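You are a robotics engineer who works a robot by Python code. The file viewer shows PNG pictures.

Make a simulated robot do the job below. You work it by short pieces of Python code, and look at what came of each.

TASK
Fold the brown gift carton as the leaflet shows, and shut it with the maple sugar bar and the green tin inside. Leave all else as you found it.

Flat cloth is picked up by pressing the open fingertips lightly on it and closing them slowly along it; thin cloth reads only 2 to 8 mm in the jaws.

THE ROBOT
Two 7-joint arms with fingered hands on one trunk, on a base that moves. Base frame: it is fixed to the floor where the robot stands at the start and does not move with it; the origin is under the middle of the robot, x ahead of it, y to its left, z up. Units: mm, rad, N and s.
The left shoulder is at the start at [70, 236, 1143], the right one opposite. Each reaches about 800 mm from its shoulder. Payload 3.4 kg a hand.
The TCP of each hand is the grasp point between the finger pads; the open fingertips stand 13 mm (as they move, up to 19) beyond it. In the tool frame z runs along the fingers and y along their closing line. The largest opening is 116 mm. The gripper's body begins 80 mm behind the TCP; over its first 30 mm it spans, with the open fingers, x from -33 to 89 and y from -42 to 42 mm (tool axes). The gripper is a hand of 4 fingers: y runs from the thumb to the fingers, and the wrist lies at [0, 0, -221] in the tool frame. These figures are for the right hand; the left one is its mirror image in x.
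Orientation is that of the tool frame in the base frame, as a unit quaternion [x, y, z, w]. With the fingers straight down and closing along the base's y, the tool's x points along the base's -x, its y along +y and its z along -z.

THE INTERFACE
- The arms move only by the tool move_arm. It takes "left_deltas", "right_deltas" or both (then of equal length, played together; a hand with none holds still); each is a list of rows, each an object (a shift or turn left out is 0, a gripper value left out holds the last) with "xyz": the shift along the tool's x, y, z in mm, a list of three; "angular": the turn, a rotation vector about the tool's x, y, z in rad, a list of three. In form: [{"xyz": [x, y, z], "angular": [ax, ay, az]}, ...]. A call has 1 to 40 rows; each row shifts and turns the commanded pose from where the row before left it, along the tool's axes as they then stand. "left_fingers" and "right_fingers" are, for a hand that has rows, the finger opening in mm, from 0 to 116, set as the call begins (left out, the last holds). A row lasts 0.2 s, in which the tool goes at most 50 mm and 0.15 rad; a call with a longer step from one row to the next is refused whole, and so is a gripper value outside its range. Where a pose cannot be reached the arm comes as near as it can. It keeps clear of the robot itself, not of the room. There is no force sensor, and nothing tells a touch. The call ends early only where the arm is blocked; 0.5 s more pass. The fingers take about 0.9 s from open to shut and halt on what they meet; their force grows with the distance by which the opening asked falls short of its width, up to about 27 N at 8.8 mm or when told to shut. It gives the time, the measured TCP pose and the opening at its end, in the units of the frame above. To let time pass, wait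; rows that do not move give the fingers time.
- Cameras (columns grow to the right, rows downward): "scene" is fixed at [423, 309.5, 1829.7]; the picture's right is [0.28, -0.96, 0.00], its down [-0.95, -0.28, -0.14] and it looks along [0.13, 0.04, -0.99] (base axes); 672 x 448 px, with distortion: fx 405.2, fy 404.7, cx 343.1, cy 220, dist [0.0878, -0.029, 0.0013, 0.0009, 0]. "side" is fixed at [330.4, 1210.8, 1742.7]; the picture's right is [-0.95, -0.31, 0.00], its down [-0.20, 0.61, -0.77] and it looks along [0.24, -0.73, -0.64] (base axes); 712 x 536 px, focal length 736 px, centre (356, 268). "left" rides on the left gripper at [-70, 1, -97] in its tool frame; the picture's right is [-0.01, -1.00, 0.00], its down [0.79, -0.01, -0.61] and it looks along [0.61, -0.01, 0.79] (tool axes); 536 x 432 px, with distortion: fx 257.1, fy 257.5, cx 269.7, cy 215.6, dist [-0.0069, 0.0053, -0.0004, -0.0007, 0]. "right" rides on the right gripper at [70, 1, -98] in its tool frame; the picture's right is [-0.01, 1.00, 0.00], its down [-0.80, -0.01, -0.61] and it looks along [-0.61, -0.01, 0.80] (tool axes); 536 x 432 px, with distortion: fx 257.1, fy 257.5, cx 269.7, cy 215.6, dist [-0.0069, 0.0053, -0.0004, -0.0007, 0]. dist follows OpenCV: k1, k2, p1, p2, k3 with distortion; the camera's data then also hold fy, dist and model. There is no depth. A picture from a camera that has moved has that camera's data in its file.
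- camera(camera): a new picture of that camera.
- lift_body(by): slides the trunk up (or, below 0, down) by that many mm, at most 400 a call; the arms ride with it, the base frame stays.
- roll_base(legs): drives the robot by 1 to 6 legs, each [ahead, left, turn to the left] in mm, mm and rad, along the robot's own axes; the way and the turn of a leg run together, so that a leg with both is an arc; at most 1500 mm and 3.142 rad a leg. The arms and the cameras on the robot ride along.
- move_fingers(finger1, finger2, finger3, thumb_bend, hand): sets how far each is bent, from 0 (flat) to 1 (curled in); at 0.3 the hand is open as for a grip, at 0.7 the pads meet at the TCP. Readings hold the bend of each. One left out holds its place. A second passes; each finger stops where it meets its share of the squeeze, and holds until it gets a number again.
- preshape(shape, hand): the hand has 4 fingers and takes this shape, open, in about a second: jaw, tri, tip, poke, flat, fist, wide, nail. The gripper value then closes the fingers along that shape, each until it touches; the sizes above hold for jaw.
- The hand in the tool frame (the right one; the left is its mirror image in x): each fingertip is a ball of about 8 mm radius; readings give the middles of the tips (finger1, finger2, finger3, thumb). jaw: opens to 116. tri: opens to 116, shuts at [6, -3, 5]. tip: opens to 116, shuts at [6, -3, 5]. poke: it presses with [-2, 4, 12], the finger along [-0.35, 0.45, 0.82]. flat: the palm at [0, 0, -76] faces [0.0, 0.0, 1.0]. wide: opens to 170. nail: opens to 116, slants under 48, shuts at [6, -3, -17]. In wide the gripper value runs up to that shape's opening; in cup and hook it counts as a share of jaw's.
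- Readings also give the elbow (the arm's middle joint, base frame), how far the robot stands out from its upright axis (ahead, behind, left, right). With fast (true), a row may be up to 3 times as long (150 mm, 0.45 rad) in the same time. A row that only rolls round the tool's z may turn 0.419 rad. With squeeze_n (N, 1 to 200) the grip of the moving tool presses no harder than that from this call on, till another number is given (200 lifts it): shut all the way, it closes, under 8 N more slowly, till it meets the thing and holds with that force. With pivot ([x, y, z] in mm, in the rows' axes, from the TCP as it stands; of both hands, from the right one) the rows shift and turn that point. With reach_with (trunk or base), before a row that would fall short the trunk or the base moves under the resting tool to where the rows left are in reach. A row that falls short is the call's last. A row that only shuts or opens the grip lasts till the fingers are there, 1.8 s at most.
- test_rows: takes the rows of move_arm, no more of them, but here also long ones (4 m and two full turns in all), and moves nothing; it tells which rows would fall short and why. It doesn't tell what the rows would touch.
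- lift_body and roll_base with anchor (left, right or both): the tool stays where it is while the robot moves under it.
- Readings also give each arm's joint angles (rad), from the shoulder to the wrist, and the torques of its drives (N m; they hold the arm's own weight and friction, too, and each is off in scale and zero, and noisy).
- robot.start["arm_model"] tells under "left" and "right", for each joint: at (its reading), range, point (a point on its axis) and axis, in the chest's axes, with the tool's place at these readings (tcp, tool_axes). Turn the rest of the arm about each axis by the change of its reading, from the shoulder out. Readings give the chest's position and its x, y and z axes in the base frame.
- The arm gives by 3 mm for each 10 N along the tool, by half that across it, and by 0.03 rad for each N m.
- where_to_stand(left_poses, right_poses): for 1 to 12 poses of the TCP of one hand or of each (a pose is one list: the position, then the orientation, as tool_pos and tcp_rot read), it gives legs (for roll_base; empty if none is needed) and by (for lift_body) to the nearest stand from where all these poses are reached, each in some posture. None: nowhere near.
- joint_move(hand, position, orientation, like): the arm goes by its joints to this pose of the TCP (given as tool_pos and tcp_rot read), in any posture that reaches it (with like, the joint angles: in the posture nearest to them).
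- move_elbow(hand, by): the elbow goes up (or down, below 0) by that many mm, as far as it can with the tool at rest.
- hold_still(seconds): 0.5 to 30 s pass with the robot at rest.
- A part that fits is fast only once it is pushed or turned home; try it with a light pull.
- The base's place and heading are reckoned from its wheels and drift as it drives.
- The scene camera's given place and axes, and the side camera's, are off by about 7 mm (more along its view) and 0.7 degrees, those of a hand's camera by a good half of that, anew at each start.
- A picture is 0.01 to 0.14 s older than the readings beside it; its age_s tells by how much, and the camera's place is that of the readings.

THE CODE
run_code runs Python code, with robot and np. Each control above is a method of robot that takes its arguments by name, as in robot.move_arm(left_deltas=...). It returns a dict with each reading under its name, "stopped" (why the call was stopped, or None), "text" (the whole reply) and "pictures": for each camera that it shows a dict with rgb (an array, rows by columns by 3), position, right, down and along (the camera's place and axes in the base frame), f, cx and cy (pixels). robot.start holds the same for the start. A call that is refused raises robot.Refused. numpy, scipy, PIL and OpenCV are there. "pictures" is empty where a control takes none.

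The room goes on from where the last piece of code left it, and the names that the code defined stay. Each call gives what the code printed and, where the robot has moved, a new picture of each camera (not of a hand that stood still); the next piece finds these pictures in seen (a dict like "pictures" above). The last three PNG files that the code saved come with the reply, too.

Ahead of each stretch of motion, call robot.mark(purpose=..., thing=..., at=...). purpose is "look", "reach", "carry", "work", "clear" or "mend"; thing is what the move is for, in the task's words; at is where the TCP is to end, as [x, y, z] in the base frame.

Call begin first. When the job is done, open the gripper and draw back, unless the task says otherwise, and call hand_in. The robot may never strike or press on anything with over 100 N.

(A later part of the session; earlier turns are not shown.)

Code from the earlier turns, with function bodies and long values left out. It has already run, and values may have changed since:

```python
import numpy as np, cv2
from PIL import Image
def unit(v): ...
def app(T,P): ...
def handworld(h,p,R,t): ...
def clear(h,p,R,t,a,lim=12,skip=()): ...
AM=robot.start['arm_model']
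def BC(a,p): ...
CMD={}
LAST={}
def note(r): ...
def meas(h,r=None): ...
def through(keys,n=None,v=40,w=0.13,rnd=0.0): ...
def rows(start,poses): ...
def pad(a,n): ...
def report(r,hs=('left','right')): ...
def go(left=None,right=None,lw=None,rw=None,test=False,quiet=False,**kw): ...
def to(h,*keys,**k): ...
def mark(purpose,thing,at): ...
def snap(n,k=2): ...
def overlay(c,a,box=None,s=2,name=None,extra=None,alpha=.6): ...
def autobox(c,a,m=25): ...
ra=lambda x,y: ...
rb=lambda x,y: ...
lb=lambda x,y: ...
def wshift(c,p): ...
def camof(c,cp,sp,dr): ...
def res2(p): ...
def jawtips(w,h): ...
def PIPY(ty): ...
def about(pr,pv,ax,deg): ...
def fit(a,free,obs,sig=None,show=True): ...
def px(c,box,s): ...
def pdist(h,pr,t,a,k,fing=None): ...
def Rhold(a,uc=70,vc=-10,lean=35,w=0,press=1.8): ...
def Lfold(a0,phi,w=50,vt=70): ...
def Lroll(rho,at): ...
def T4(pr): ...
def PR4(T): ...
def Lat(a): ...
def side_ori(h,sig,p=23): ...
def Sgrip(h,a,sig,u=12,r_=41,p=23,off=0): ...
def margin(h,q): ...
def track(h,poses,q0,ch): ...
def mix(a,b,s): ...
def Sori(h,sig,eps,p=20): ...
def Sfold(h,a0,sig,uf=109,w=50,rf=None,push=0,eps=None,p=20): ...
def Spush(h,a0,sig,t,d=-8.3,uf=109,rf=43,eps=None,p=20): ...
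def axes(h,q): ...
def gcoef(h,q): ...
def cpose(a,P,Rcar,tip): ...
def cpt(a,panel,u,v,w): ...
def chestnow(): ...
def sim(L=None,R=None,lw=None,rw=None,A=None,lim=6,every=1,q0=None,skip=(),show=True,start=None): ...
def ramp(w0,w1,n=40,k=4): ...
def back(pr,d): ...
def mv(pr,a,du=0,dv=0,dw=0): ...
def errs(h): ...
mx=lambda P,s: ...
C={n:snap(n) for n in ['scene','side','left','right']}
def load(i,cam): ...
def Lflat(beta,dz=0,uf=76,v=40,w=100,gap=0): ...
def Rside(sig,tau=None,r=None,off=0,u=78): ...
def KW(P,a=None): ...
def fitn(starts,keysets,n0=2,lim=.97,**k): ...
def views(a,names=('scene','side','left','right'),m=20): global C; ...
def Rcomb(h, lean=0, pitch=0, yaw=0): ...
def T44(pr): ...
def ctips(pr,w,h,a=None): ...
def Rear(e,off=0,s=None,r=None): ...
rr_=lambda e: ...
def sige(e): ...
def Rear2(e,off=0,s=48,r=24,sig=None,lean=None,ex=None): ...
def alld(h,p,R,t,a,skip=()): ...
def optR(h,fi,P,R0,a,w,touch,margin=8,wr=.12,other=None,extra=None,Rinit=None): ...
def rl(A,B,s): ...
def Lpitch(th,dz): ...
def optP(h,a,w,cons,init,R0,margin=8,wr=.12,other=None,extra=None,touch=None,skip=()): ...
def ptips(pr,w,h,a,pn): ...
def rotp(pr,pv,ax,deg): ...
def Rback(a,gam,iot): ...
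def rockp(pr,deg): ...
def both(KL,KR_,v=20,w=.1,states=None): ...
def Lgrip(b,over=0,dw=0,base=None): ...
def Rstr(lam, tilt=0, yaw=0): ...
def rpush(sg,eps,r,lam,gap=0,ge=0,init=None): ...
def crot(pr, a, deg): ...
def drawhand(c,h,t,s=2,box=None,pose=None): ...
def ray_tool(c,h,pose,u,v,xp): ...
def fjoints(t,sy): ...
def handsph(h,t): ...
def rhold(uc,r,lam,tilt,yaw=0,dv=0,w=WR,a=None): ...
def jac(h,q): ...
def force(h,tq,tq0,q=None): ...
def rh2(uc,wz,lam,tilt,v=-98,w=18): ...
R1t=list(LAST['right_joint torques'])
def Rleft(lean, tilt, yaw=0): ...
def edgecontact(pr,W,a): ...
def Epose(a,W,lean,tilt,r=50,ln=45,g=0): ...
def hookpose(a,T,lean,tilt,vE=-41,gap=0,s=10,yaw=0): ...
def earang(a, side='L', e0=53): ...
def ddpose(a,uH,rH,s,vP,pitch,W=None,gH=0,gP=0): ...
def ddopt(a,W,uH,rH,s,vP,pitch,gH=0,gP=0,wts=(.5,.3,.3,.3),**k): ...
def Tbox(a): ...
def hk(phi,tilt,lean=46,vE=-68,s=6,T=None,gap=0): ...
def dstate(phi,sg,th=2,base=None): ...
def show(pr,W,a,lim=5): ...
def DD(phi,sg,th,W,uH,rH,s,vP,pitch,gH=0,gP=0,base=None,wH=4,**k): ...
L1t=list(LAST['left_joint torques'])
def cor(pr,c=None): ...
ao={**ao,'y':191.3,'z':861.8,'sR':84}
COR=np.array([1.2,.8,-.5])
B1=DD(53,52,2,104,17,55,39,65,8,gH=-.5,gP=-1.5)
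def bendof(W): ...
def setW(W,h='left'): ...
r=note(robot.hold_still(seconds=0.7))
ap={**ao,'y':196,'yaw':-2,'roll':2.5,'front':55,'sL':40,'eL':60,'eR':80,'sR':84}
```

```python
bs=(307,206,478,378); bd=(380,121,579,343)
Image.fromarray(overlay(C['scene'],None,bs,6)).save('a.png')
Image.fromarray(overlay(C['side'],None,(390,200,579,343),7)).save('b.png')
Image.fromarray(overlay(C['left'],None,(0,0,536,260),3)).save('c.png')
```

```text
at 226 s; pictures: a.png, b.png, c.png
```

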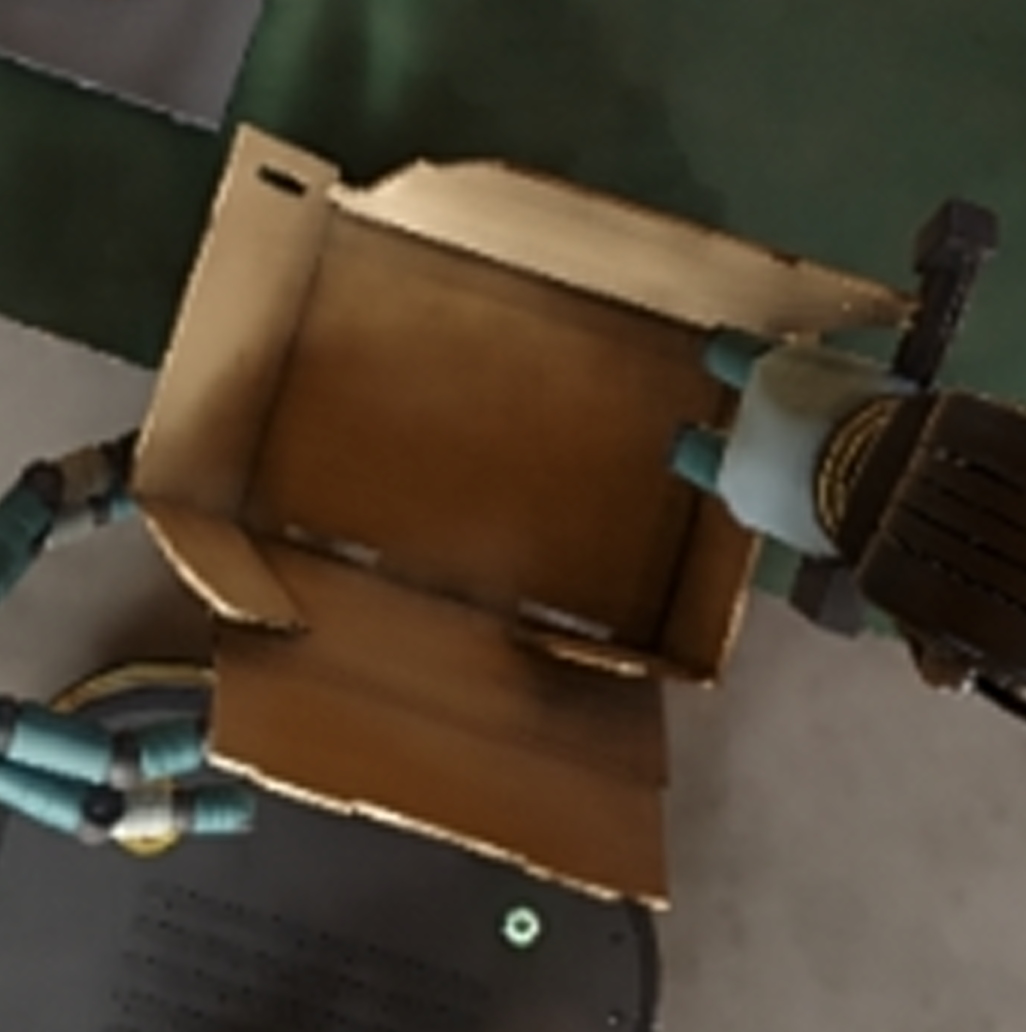

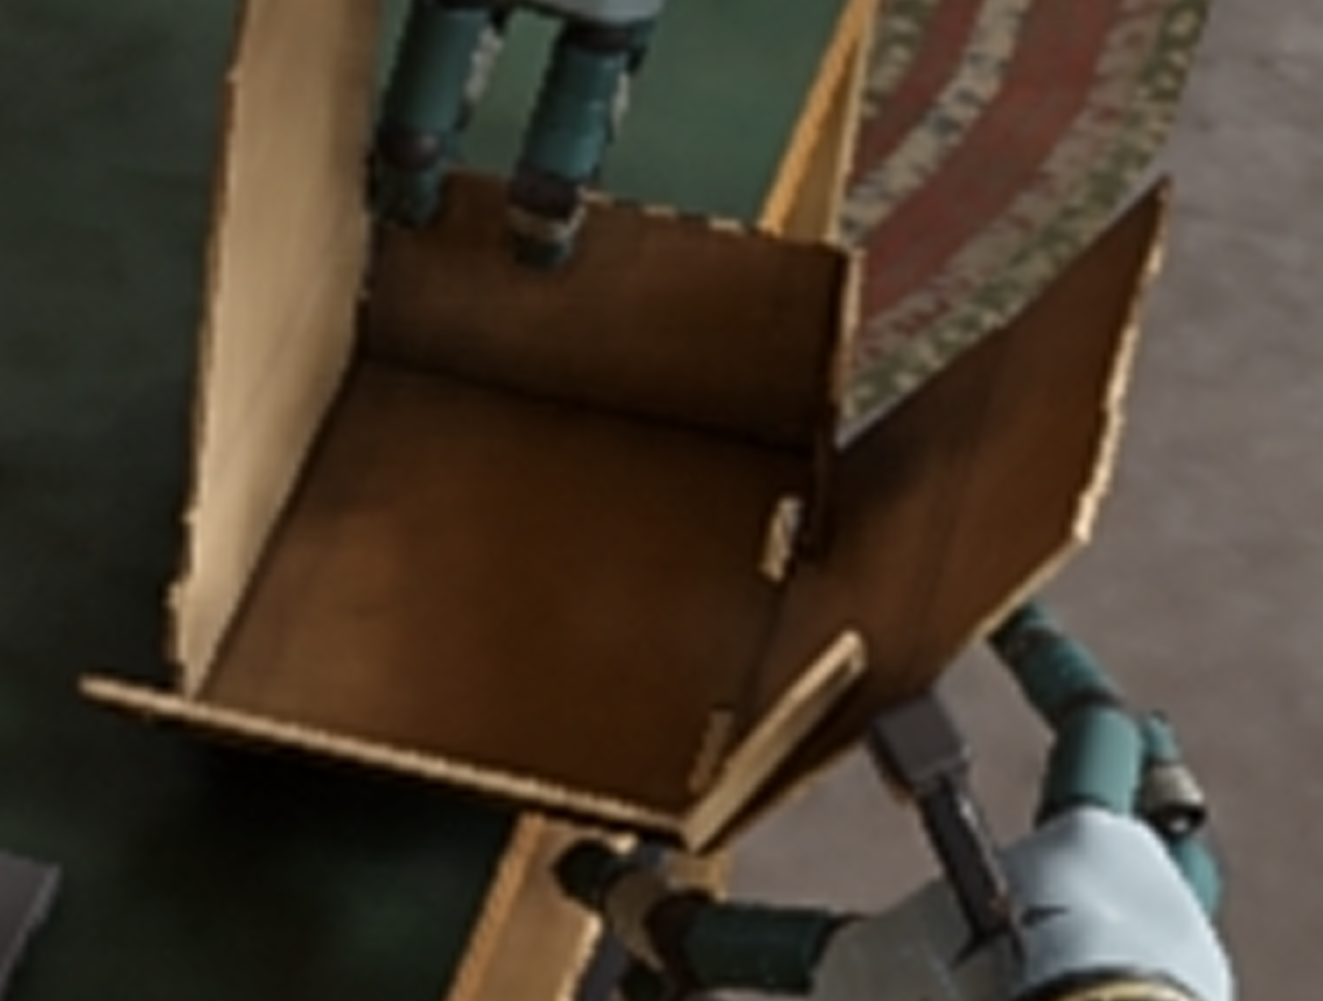

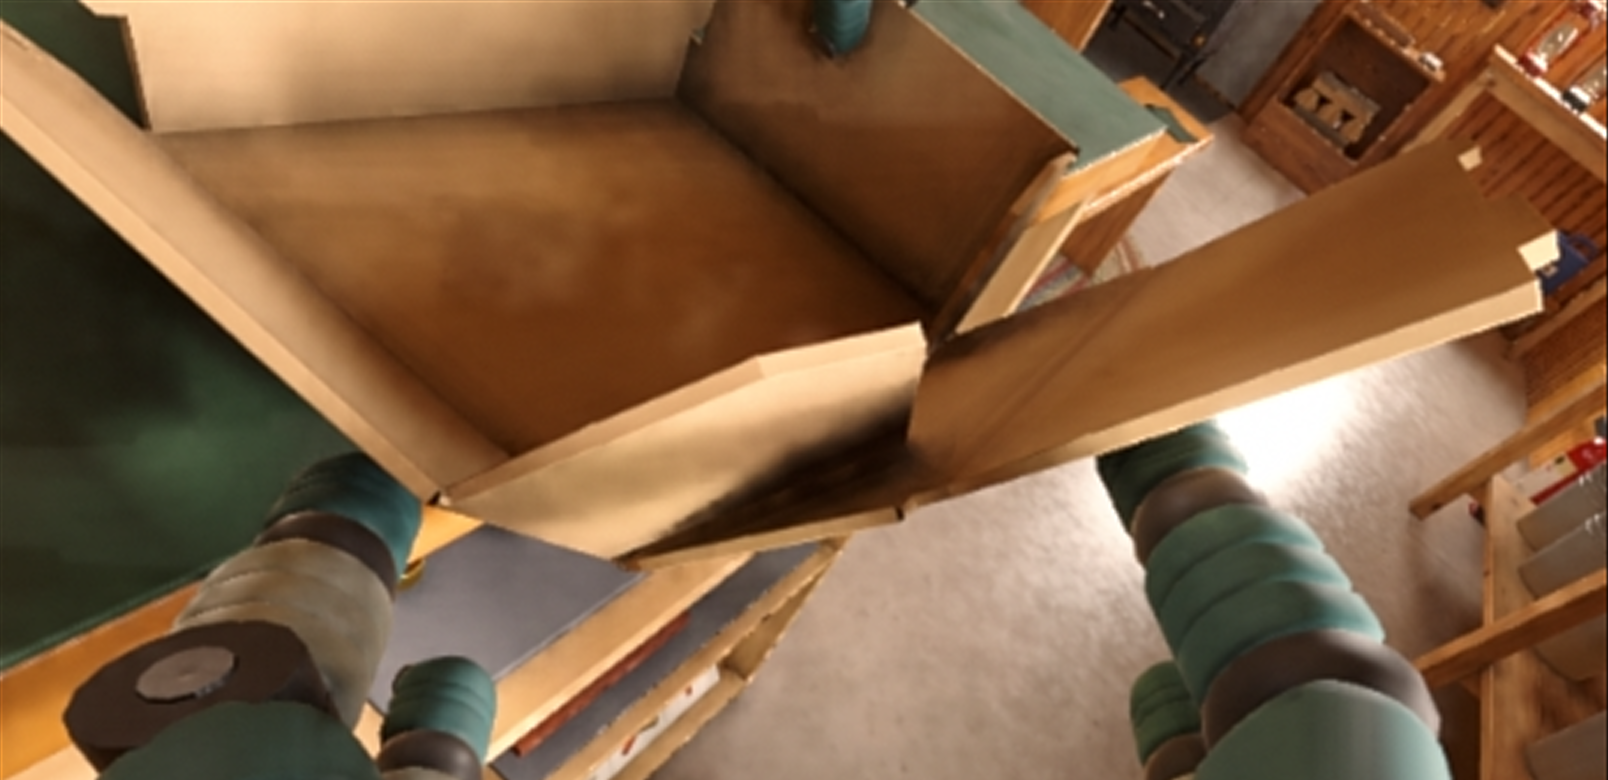

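```python
S_=px(C['scene'],(307,206),6);D_=px(C['side'],(390,200),7);L_=px(C['left'],(0,0),3)
obs=[S_('sLb',243,124),S_('sLf',133,490),S_('ssL',282,181),S_('BL',330,205),S_('FR',660,655),S_('sRf',714,684),S_('inL',210,757),S_('inR',668,905),S_('frR',668,785),S_('eL0',302,630),S_('eL',230,617),S_('slotR',565,620),
D_('sLb',83,685),D_('sLf',690,835),D_('BR',360,350),D_('sRf',848,250),D_('inR',1166,178),D_('inL',1082,540),D_('slotR',780,538),D_('slotL',712,750),D_('eL',855,635),
L_('BL',150,130),L_('BR',678,97),L_('sRf',1068,150),L_('sLf',440,492),L_('eL',918,325),L_('eL2',757,360),L_('frL',900,508),L_('inL',1535,285)]
ap=fit(ap,['x','y','z','yaw','roll','sL','sR','eL','front','ridge','inner'],obs,sig={'z':.7,'ridge':2,'inner':2})
tl=np.array(LAST['left_fingertips']);tr=np.array(LAST['right_fingertips'])
print('L on sL',ptips(meas('left'),tl,'left',ap,'sL'));print('L on inner',ptips(meas('left'),tl,'left',ap,'inner'))
print('R on sR',ptips(meas('right'),tr,'right',ap,'sR'))
print(clear('left',*meas('left'),tl,ap,10),clear('right',*meas('right'),tr,ap,10))
print(force('left',LAST['left_joint torques'],L1t),force('right',LAST['right_joint torques'],R1t))
views(ap)
```

```text
{'x': '384.3+-0.5', 'y': '198.7+-0.7', 'z': '861.3+-0.7', 'yaw': '-1.7+-0.1', 'roll': '4.3+-0.1', 'sL': '42.5+-0.4', 'sR': '86.0+-1.4', 'eL': '62.6+-0.4', 'front': '54.8+-0.3', 'ridge': '3.1+-2.2', 'inner': '2.7+-2.4'} cam shifts [ 0.   0.2 -0.1  0.1 -0.1  0.  -0.5 -1.  -0.8]
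[('sLb', [-0.0, -0.2]), ('sLf', [-1.2, 0.5]), ('ssL', [-0.4, -0.1]), ('BL', [1.2, -0.5]), ('FR', [0.5, 1.5]), ('sRf', [-0.3, 0.3]), ('inL', [0.2, 0.2]), ('inR', [0.3, 0.3]), ('frR', [0.5, -0.1]), ('eL0', [0.7, -0.2]), ('eL', [-1.2, -1.4]), ('slotR', [0.2, -0.1]), ('sLb', [-0.2, -0.0]), ('sLf', [-0.7, -1.1]), ('BR', [-2.2, 1.2]), ('sRf', [1.8, 0.8]), ('inR', [0.8, -0.4]), ('inL', [0.3, -0.3]), ('slotR', [0.2, -0.2]), ('slotL', [0.0, 0.2]), ('eL', [-0.1, 0.7]), ('BL', [-0.0, -0.2]), ('BR', [-1.5, 0.1]), ('sRf', [3.8, -0.4]), ('sLf', [-0.0, 0.4]), ('eL', [-0.5, 0.8]), ('eL2', [8.8, -3.3]), ('frL', [-0.3, 0.0]), ('inL', [-0.1, -0.0])]
L on sL [[ 21.1 128.1 -14.6]
 [  1.3 105.8 -37.9]
 [-94.2  94.8  44.4]
 [-58.9 119.   65.6]]
L on inner [[ -7.  126.2  34.9]
 [ 11.3 125.6   1.8]
 [-81.9  61.8 -55.3]
 [-92.5  65.4  -8.8]]
R on sR [[ 118.9 -141.9   -8.6]
 [  80.4 -136.7   -8.3]
 [  81.3 -138.9    3.7]
 [ 118.6 -143.6    3.9]]
['sL:f1t 4.6(out)', 'eL:f1m 9.4(out)', 'inner:f4t -1.2(out)'] ['back:f4t 4.9(in)', 'lid:cam 1.2(out)', 'tuck:cam 6.5(out)', 'sR:f3t -4.3(in)']
(array([2.3, 2.6, 3.2]), array([ 291.,  259., -172.]), array([ 0.2,  0.7,  0. ,  0.3, -0.1,  0. ,  0. ])) (array([ -1.5,   0.6, -15. ]), array([  88., -195.,  106.]), array([ 0.5,  0.1, -0.5,  0.3, -0. , -0. ,  0. ]))
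scene (307, 206, 481, 377) 4.483
side (381, 120, 577, 342) 3.514
at 226 s; pictures: a.png, b.png
```

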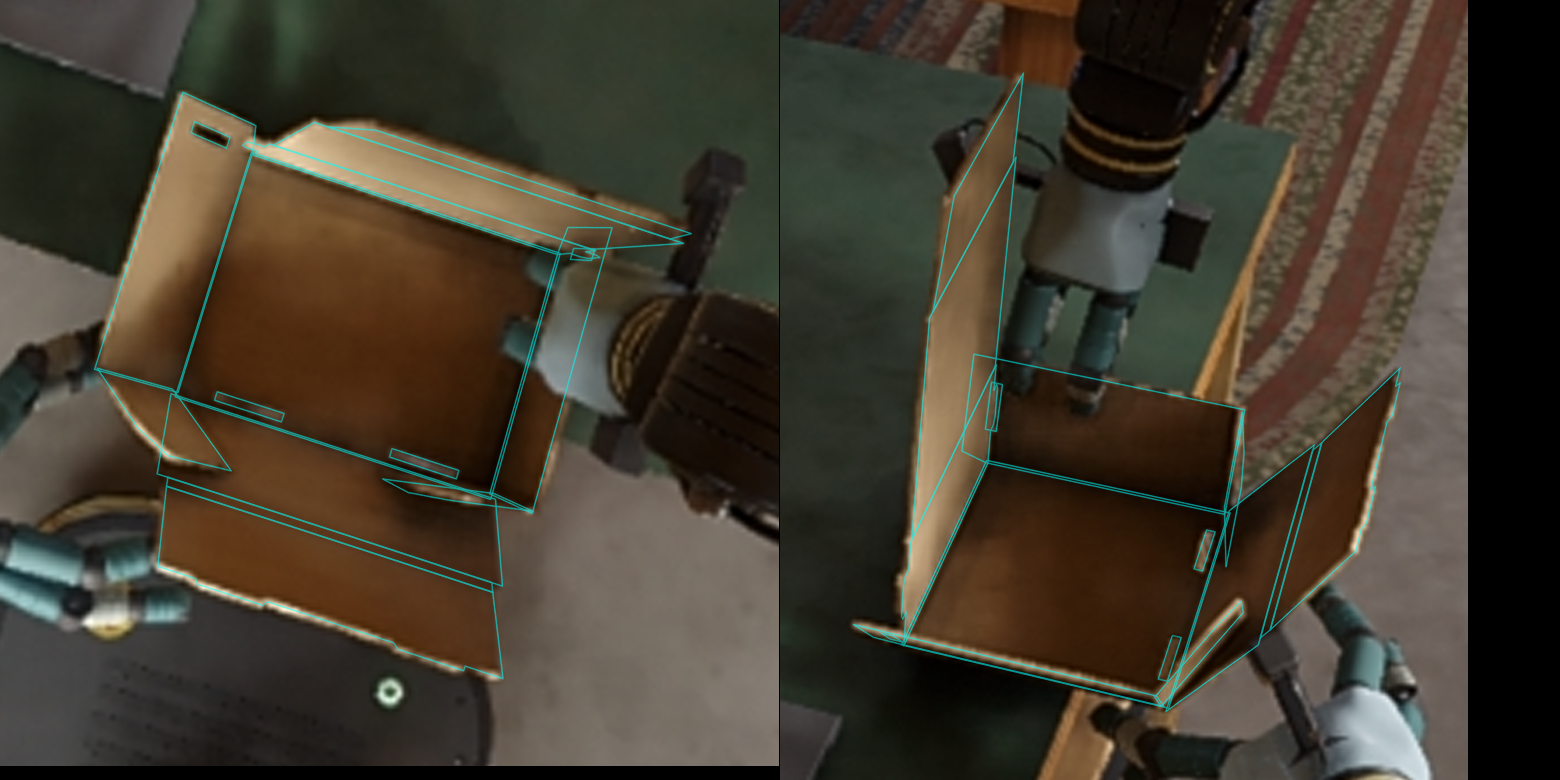

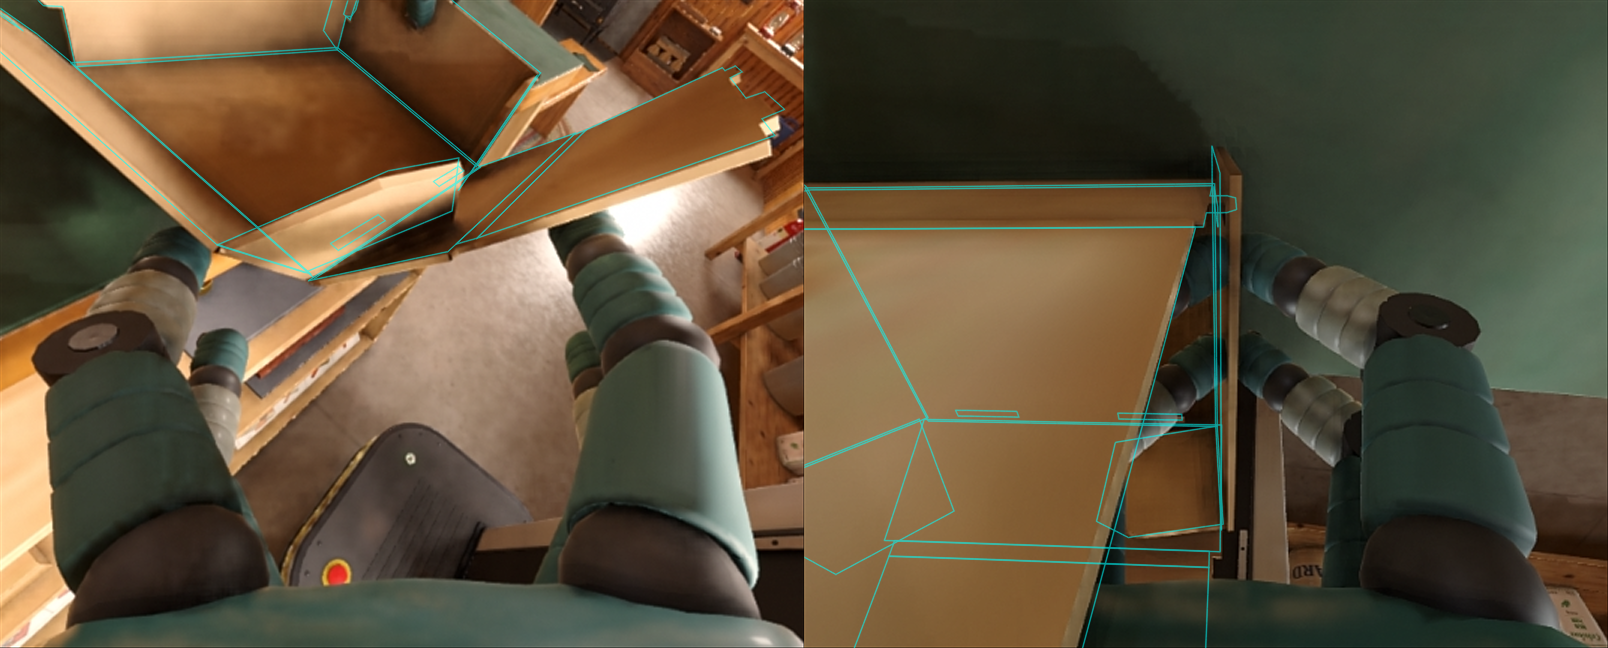

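```python
Image.fromarray(overlay(C['right'],None,(190,80,330,400),4)).save('a.png')
print(COR)
print('tool axes in carton frame\n',(Tbox(ap)[:3,:3].T@meas('left')[1]).round(2))
print(BC(ap,app(T44(meas('left')),tl)).round(1)); print(BC(ap,app(T44(meas('right')),tr)).round(1))
print(AM['left']['range'])
```

```text
[ 1.2  0.8 -0.5]
tool axes in carton frame
 [[-0.5  0.8  0.4]
 [ 0.   0.5 -0.9]
 [-0.9 -0.4 -0.3]]
[[ 21.1 126.2  17.4]
 [  1.3 125.6 -14.8]
 [-94.2  61.8  38.4]
 [-58.9  65.4  70.4]]
[[118.9 -97.5  54.3]
 [ 80.4 -96.7  49.1]
 [ 81.3 -84.9  52.1]
 [118.6 -85.1  56.8]]
[[-1.15192, 2.96706], [-0.40143, 2.56563], [-2.56563, 2.56563], [0.03491, 2.51327], [-2.86234, 2.86234], [-2.00713, 2.00713], [-3.00197, 3.00197]]
at 226 s; pictures: a.png
```

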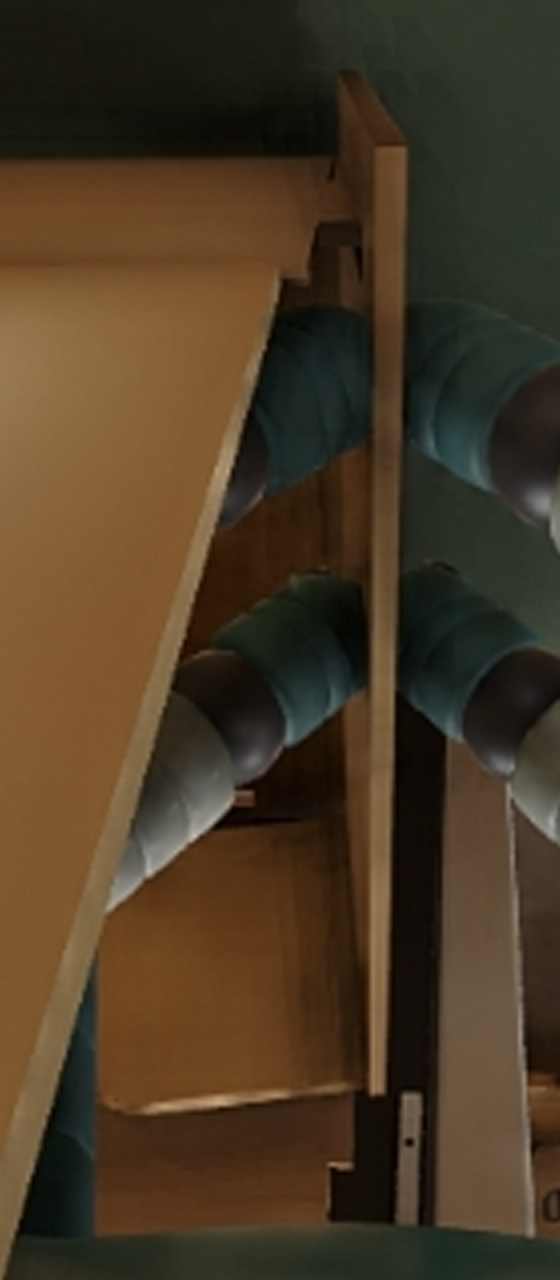

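```python
R_=px(C['right'],(190,80),4)
obs2=[o for o in obs if not (o[1]=='eL2' or (o[1]=='sRf' and o[0]['f']<300))]+[R_(('sR',145,-150,0),376,147),R_(('sR',.8,-149.5,0),371,1093),R_(('sR',145,-90,0),340,72),R_(('back',194,-85,-3),308,280),R_(('front',-65,-88.5,0),353,1167)]
ap=fit(ap,['x','y','z','yaw','roll','sL','sR','eL','front','ridge','inner','back'],obs2,sig={'z':.7,'ridge':2,'inner':2,'back':1})
tl=np.array(LAST['left_fingertips']);print(tl)
print('L on sL',ptips(meas('left'),tl,'left',ap,'sL')[0],'L on inner',ptips(meas('left'),tl,'left',ap,'inner')[3])
print('R on sR',ptips(meas('right'),tr,'right',ap,'sR'))
def ST(phi,sg,th,roll,base=None,**k):
    b={**(base or ap),'roll':roll,**k};return dstate(phi,sg,th,b)
def DT(a,t,uH,rH,s,vP,init,gH=0,gP=0,wH=4,wts=(.3,.6,.6,.2),zdes=None,wz=10,**k):
    cons=[(0,'sL',np.array([uH,86+rH,-11-gH]),np.array([wts[0],wts[1],wH])),(3,'inner',np.array([-72-s,vP,-11-gP]),np.array([wts[2],wts[3],4]))]
    Rb=Tbox(a)[:3,:3]
    ex=(lambda pr:wz*(Rb.T@pr[1][:,2]-unit(zdes))) if zdes is not None else None
    pr=optP('left',a,t,cons,init,Rb.T@init[1],margin=6,wr=.03,extra=ex,**k);show(pr,t,a);return pr
other=handworld('right',*meas('right'),tr)[0]
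pr=meas('left');PL=[];AL=[]
for (phi,sg,th,roll,uH,rH,s,vP,zd) in [(66,46,6,4,26,50,24,56,(.4,-.8,-.4)),(77,54,6,3,36,52,28,46,(.4,-.75,-.5)),(84,68,6,3,48,50,30,34,(.35,-.7,-.6)),(87,82,6,2,56,47,32,24,(.3,-.65,-.7)),(89,90,8,0,60,45,32,18,(.3,-.6,-.75))]:
    a=ST(phi,sg,th,roll);pr=DT(a,tl,uH,rH,s,vP,pr,zdes=zd,other=other);PL.append(pr);AL.append(a)
sim(L=PL,lw=tl,rw=tr,A=AL,lim=5);
```

```text
{'x': '384.2+-0.4', 'y': '198.4+-0.7', 'z': '861.4+-0.5', 'yaw': '-1.6+-0.1', 'roll': '4.1+-0.2', 'sL': '43.0+-0.4', 'sR': '84.3+-0.3', 'eL': '62.8+-0.3', 'front': '54.9+-0.4', 'ridge': '3.0+-1.4', 'inner': '2.8+-1.5', 'back': '90.1+-0.3'} cam shifts [ 0.   0.5 -0.1  0.1 -0.1  0.1 -0.4 -0.8 -0.1 -0.4 -0.8  0.9]
[('sLb', [0.0, -0.1]), ('sLf', [-1.1, 0.5]), ('ssL', [-0.4, -0.0]), ('BL', [1.2, -0.4]), ('FR', [0.5, 1.5]), ('sRf', [0.4, 0.5]), ('inL', [-0.0, 0.0]), ('inR', [0.2, 0.2]), ('frR', [0.4, -0.1]), ('eL0', [0.8, -0.2]), ('eL', [-1.0, -1.3]), ('slotR', [0.2, -0.0]), ('sLb', [-0.1, 0.0]), ('sLf', [-0.6, -1.1]), ('BR', [-2.2, 1.1]), ('sRf', [2.0, 0.3]), ('inR', [0.7, -0.4]), ('inL', [0.2, -0.0]), ('slotR', [0.2, -0.3]), ('slotL', [0.1, 0.3]), ('eL', [-0.1, 0.7]), ('BL', [-0.0, -0.0]), ('BR', [-1.3, -0.6]), ('sLf', [0.7, -0.0]), ('eL', [-0.3, 0.2]), ('frL', [-0.5, 0.2]), ('inL', [0.2, -0.1]), (('sR', 145, -150, 0), [0.2, -0.0]), (('sR', 0.8, -149.5, 0), [-0.7, 0.7]), (('sR', 145, -90, 0), [-1.5, 0.2]), (('back', 194, -85, -3), [0.5, -0.1]), (('front', -65, -88.5, 0), [-0.1, -2.4])]
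[[-18.3  65.4   4.6]
 [ 19.5  63.6   4.7]
 [ 19.4 -62.9   4.5]
 [-25.8 -47.9   8.7]]
L on sL [ 21.3 128.7 -14.5] L on inner [-92.9  65.4  -8.5]
R on sR [[ 118.9 -142.    -7. ]
 [  80.4 -136.8   -6.7]
 [  81.3 -138.7    5.3]
 [ 118.6 -143.4    5.6]]
Traceback (most recent call last):
  File "code180", line 18, in <module>
    a=ST(phi,sg,th,roll);pr=DT(a,tl,uH,rH,s,vP,pr,zdes=zd,other=other);PL.append(pr);AL.append(a)
                            ~~^^^^^^^^^^^^^^^^^^^^^^^^^^^^^^^^^^^^^^^^
  File "code180", line 14, in DT
    pr=optP('left',a,t,cons,init,Rb.T@init[1],margin=6,wr=.03,extra=ex,**k);show(pr,t,a);return pr
                                                                            ~~~~^^^^^^^^
  File "code163", line 5, in show
    print('phi %.0f sg %.0f th %.0f W %.0f'%(a['front'],a['sL'],a['ridge']+a['inner'],W),'H',(ptips(pr,W,'left',a,'sL')[0]-[0,86,0]).round(1),'P',(ptips(pr,W,'left',a,'inner')[3]*[-1,1,1]-[72,0,0]).round(1),'z',(Tbox(a)[:3,:3].T@pr[1][:,2]).round(2),clear('left',*pr,W,a,lim))
          ~~~~~~~~~~~~~~~~~~~~~~~~~~~~~~~~~^~~~~~~~~~~~~~~~~~~~~~~~~~~~~~~~~~~~~~~~~~~~~
TypeError: only length-1 arrays can be converted to Python scalars
at 226 s; pictures: none, as the robot has not moved
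```

```python
def show(pr,W,a,lim=5):
    Rb=Tbox(a)[:3,:3]
    print('phi %.0f sg %.0f th %.0f roll %.1f'%(a['front'],a['sL'],a['ridge']+a['inner'],a['roll']),'H',(ptips(pr,W,'left',a,'sL')[0]-[0,86,0]).round(1),'P',(ptips(pr,W,'left',a,'inner')[3]*[-1,1,1]-[72,0,0]).round(1),'z',(Rb.T@pr[1][:,2]).round(2),'y',(Rb.T@pr[1][:,1]).round(2),clear('left',*pr,W,a,lim))
pr=meas('left');PL=[];AL=[]
for (phi,sg,th,roll,uH,rH,s,vP,zd) in [(66,46,6,4,26,50,24,56,(.4,-.8,-.4)),(77,54,6,3,36,52,28,46,(.4,-.75,-.5)),(84,68,6,3,48,50,30,34,(.35,-.7,-.6)),(87,82,6,2,56,47,32,24,(.3,-.65,-.7)),(89,90,8,0,60,45,32,18,(.3,-.6,-.75))]:
    a=ST(phi,sg,th,roll);pr=DT(a,tl,uH,rH,s,vP,pr,zdes=zd,other=other);PL.append(pr);AL.append(a)
sim(L=PL,lw=tl,rw=tr,A=AL,lim=5);
```

```text
phi 66 sg 46 th 6 roll 4.0 H [ 24.8  49.9 -11. ] P [ 23.7  58.8 -11. ] z [ 0.4 -0.8 -0.4] y [ 0.7  0.6 -0.4] ['sL:f1t 1.0(out)', 'inner:f4t 1.0(out)']
phi 77 sg 54 th 6 roll 3.0 H [ 33.7  52.1 -11. ] P [ 27.4  51.1 -11. ] z [ 0.4 -0.8 -0.5] y [ 0.6  0.6 -0.5] ['sL:f1t 1.0(out)', 'inner:f4t 1.0(out)']
phi 84 sg 68 th 6 roll 3.0 H [ 45.4  50.4 -11. ] P [ 29.4  39.1 -11. ] z [ 0.3 -0.8 -0.6] y [ 0.6  0.6 -0.5] ['sL:f1t 1.0(out)', 'inner:f4t 1.0(out)']
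phi 87 sg 82 th 6 roll 2.0 H [ 52.8  47.7 -11. ] P [ 31.2  29.1 -11. ] z [ 0.2 -0.7 -0.6] y [ 0.6  0.6 -0.5] ['sL:f1t 1.0(out)', 'inner:f4t 1.0(out)']
phi 89 sg 90 th 8 roll 0.0 H [ 56.8  45.9 -11. ] P [ 31.2  22.2 -11. ] z [ 0.2 -0.7 -0.7] y [ 0.6  0.6 -0.5] ['sL:f1t 1.0(out)', 'inner:f4t 1.0(out)']
 0 L q[-0.7 1.2 -0.2 2.2 2.1 -0.3 0.5] ['sL:f1t 1.0(out)', 'inner:f4t 1.0(out)']
 1 L q[-0.5 1.3 -0.4 2.3 1.8 -0.2 1.0] ['sL:f1t 1.0(out)', 'inner:f4t 1.0(out)']
 2 L q[-0.3 1.2 -0.4 2.3 1.4 -0.5 1.4] ['sL:f1t 1.0(out)', 'inner:f4t 1.0(out)']
 3 L q[-0.1 1.2 -0.5 2.2 1.4 -0.7 1.4] ['sL:f1t 1.0(out)', 'inner:f4t 1.0(out)']
 4 L q[-0.1 1.1 -0.5 2.2 1.5 -0.8 1.4] ['sL:f1t 1.0(out)', 'inner:f4t 1.0(out)']
at 226 s; pictures: none, as the robot has not moved
```

```python
pr=meas('left');PL=[];AL=[]
for (phi,sg,th,roll,uH,rH,s,vP,zd) in [(66,46,6,3.5,26,49,23,56,(.4,-.8,-.4)),(77,54,6,3,36,51,27,46,(.4,-.75,-.5))]:
    a=ST(phi,sg,th,roll);pr=DT(a,tl,uH,rH,s,vP,pr,zdes=zd,other=other,gP=-2,gH=-1);PL.append(pr);AL.append(a)
off=CMD['left'][0]-meas('left')[0];print(off)
P=to('left',*[(p+off,R) for p,R in PL],v=7,w=.05,rnd=.5)
go(left=P,test=True)
mark('work','front wall and left side wall of the carton',P[-1][0])
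go(left=P)
print(force('left',LAST['left_joint torques'],L1t),force('right',LAST['right_joint torques'],R1t))
views(AL[-1])
```

```text
phi 66 sg 46 th 6 roll 3.5 H [ 26.1  49.  -10. ] P [23.  56.5 -9. ] z [ 0.4 -0.8 -0.4] y [ 0.7  0.6 -0.4] ['sL:f1t 0.0(out)', 'inner:f4t -1.0(out)']
phi 77 sg 54 th 6 roll 3.0 H [ 34.8  51.1 -10. ] P [26.7 48.7 -9. ] z [ 0.4 -0.8 -0.5] y [ 0.6  0.6 -0.5] ['sL:f1t -0.0(out)', 'inner:f4t -1.0(out)']
[-0.1  0.2  0.7]
7 rows: every row is in reach
left fingertips at the last pose, as now bent (base frame): [[421.0, 319.0, 909.0], [395.0, 323.0, 882.0], [314.0, 244.0, 938.0], [356.0, 243.0, 961.0]]
t 228.5 stopped None
left [364.1 284.  925.9] err (array([-2.57, -0.12, -0.68]), array([ 0.07,  0.  , -0.32])) w 111.1 q [-0.276, 1.396, -0.614, 2.293, 1.759, -0.15, 1.059] tq [5.26, 5.12, 4.28, 4.7, 0.17, 0.48, 0.16] 
   tips [[-19.5, 64.5, 3.6], [19.5, 63.6, 4.7], [19.4, -62.9, 4.5], [-25.3, -49.4, 8.4]] bend [0.31, 0.32, 0.32, 0.33] elbow [114.0, 650.6, 1204.0]
right [481.6 105.1 913.3] err (array([-0.54, -0.04,  3.29]), array([ 0.21, -0.13, -0.44])) w 4.6 q [1.471, 0.482, -1.897, 1.794, -1.864, 1.105, -0.129] tq [11.08, -0.63, 6.06, 2.77, 0.24, -0.13, -0.12] 
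   tips [[19.2, 10.5, 3.1], [-18.8, 10.4, 1.8], [-19.1, -3.4, 2.1], [17.6, -2.3, 1.9]] bend [0.69, 0.7, 0.73, 0.74] elbow [362.5, -187.7, 1237.8]
(array([ 1.4, 10.6, 11. ]), array([ 306.,  329., -164.]), array([ 1.9,  0.3, -0.8,  0.2, -0.4, -0.1,  0.1])) (array([-3.8, -2.7, -5. ]), array([ 168., -259.,  169.]), array([ 0.1,  0.5, -0.2,  0.4, -0.1, -0. ,  0. ]))
scene (311, 207, 477, 355) 4.699
side (383, 122, 551, 344) 3.514
at 228 s; pictures: scene, right, left, side, a.png, b.png
```

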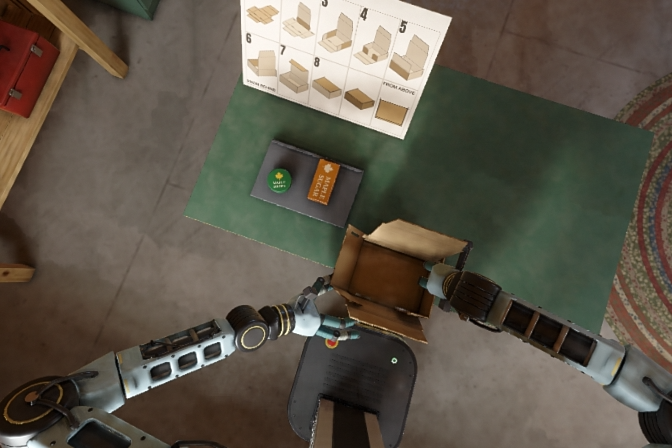

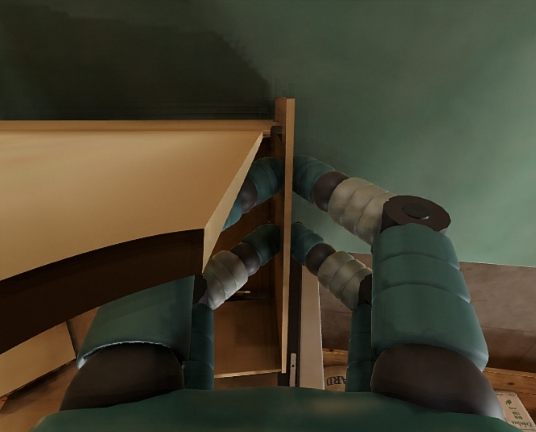

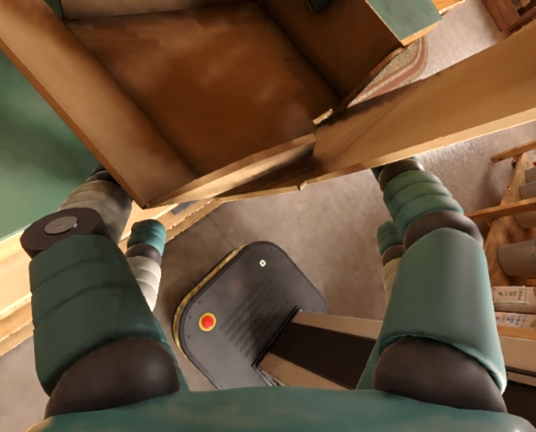

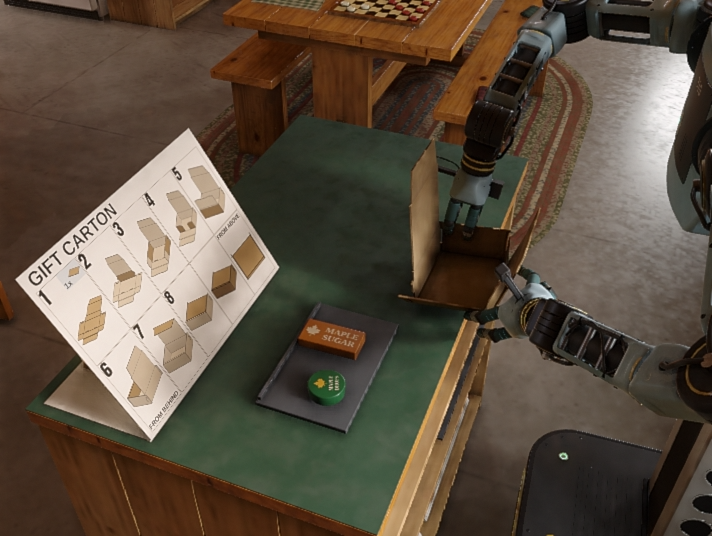

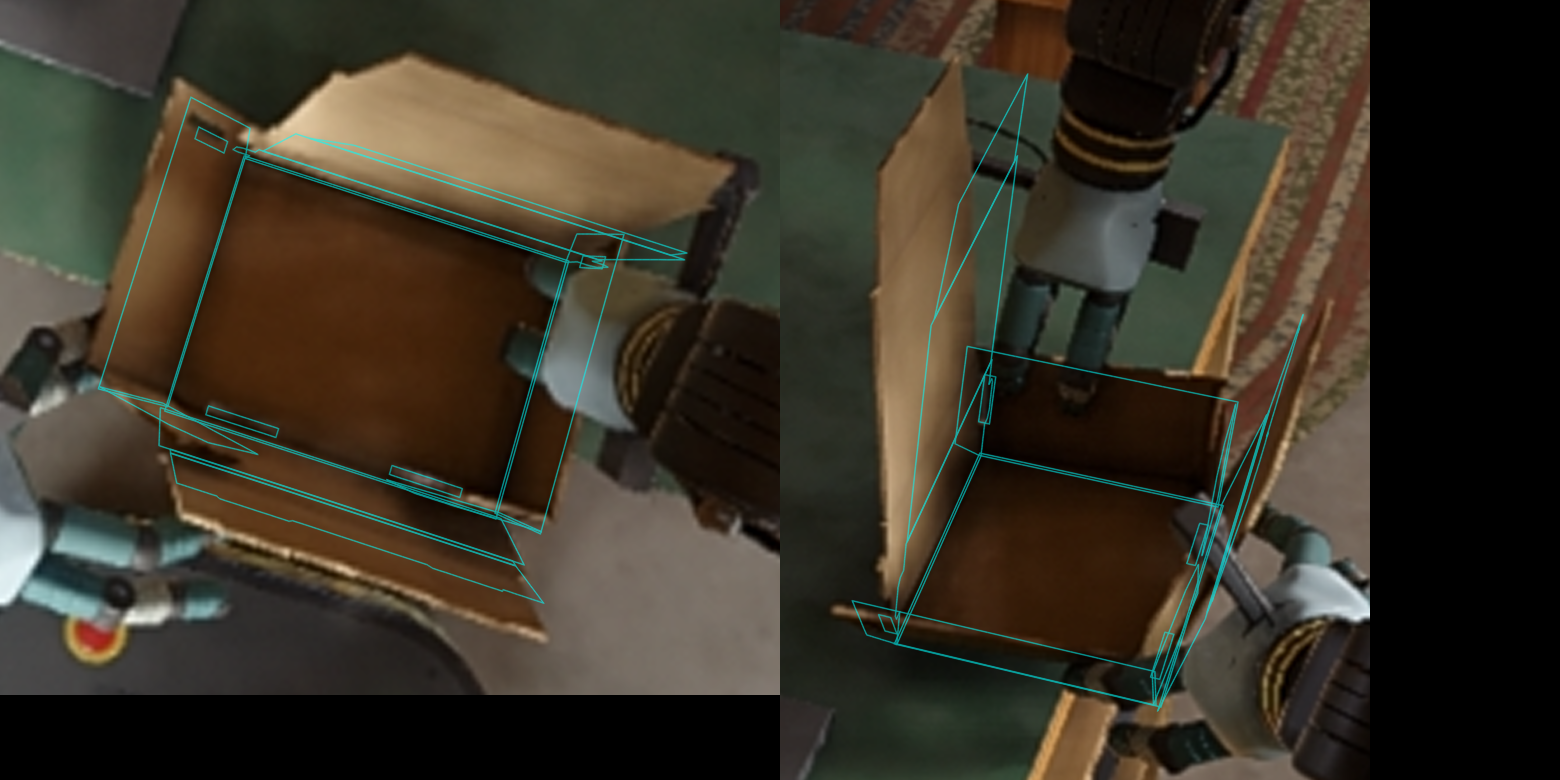

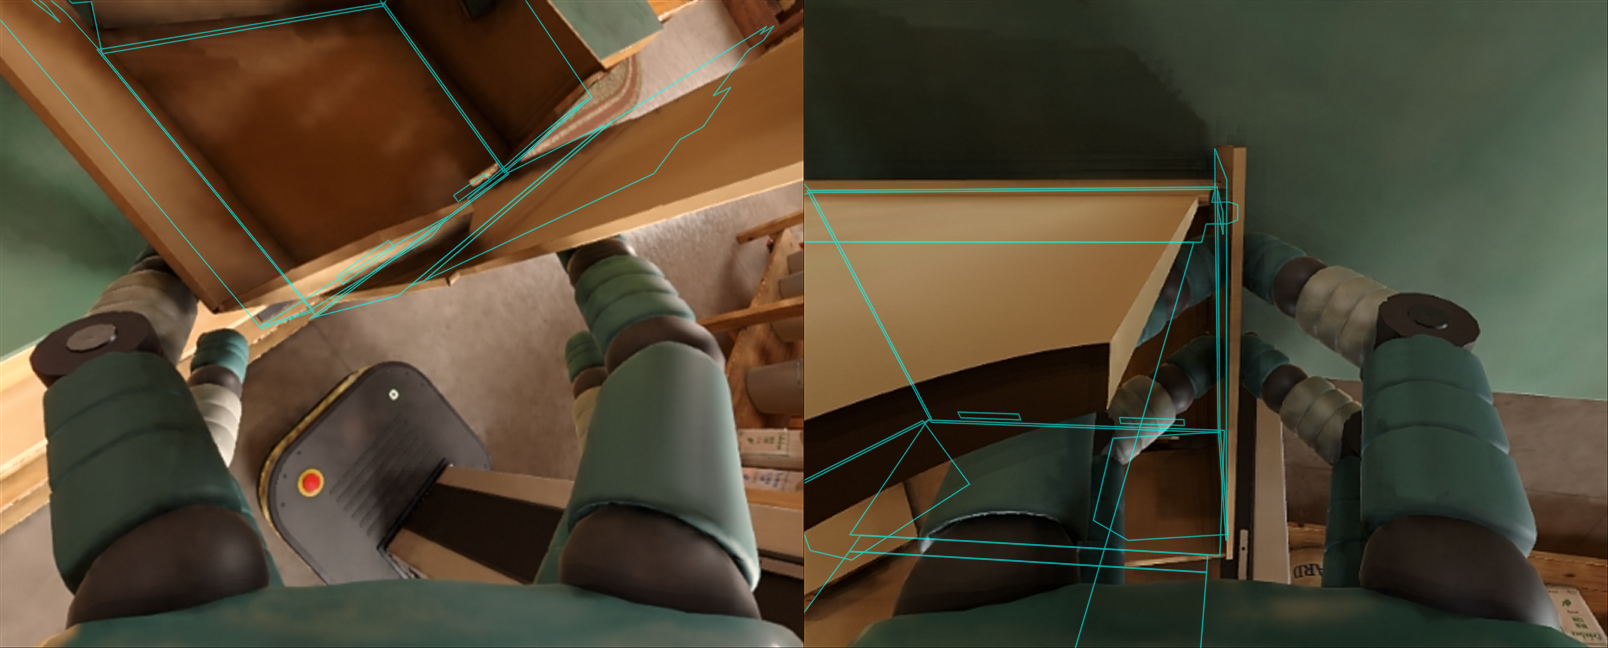

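```python
Image.fromarray(overlay(C['scene'],None,(307,206,478,360),6)).save('a.png')
Image.fromarray(overlay(C['side'],None,(385,130,560,343),5)).save('b.png')
Image.fromarray(np.hstack([overlay(C['left'],None,(0,0,536,300),2.5)[:750],overlay(C['right'],None,(190,80,330,380),2.5)[:750]])).save('c.png')
```

```text
at 228 s; pictures: a.png, b.png, c.png
```

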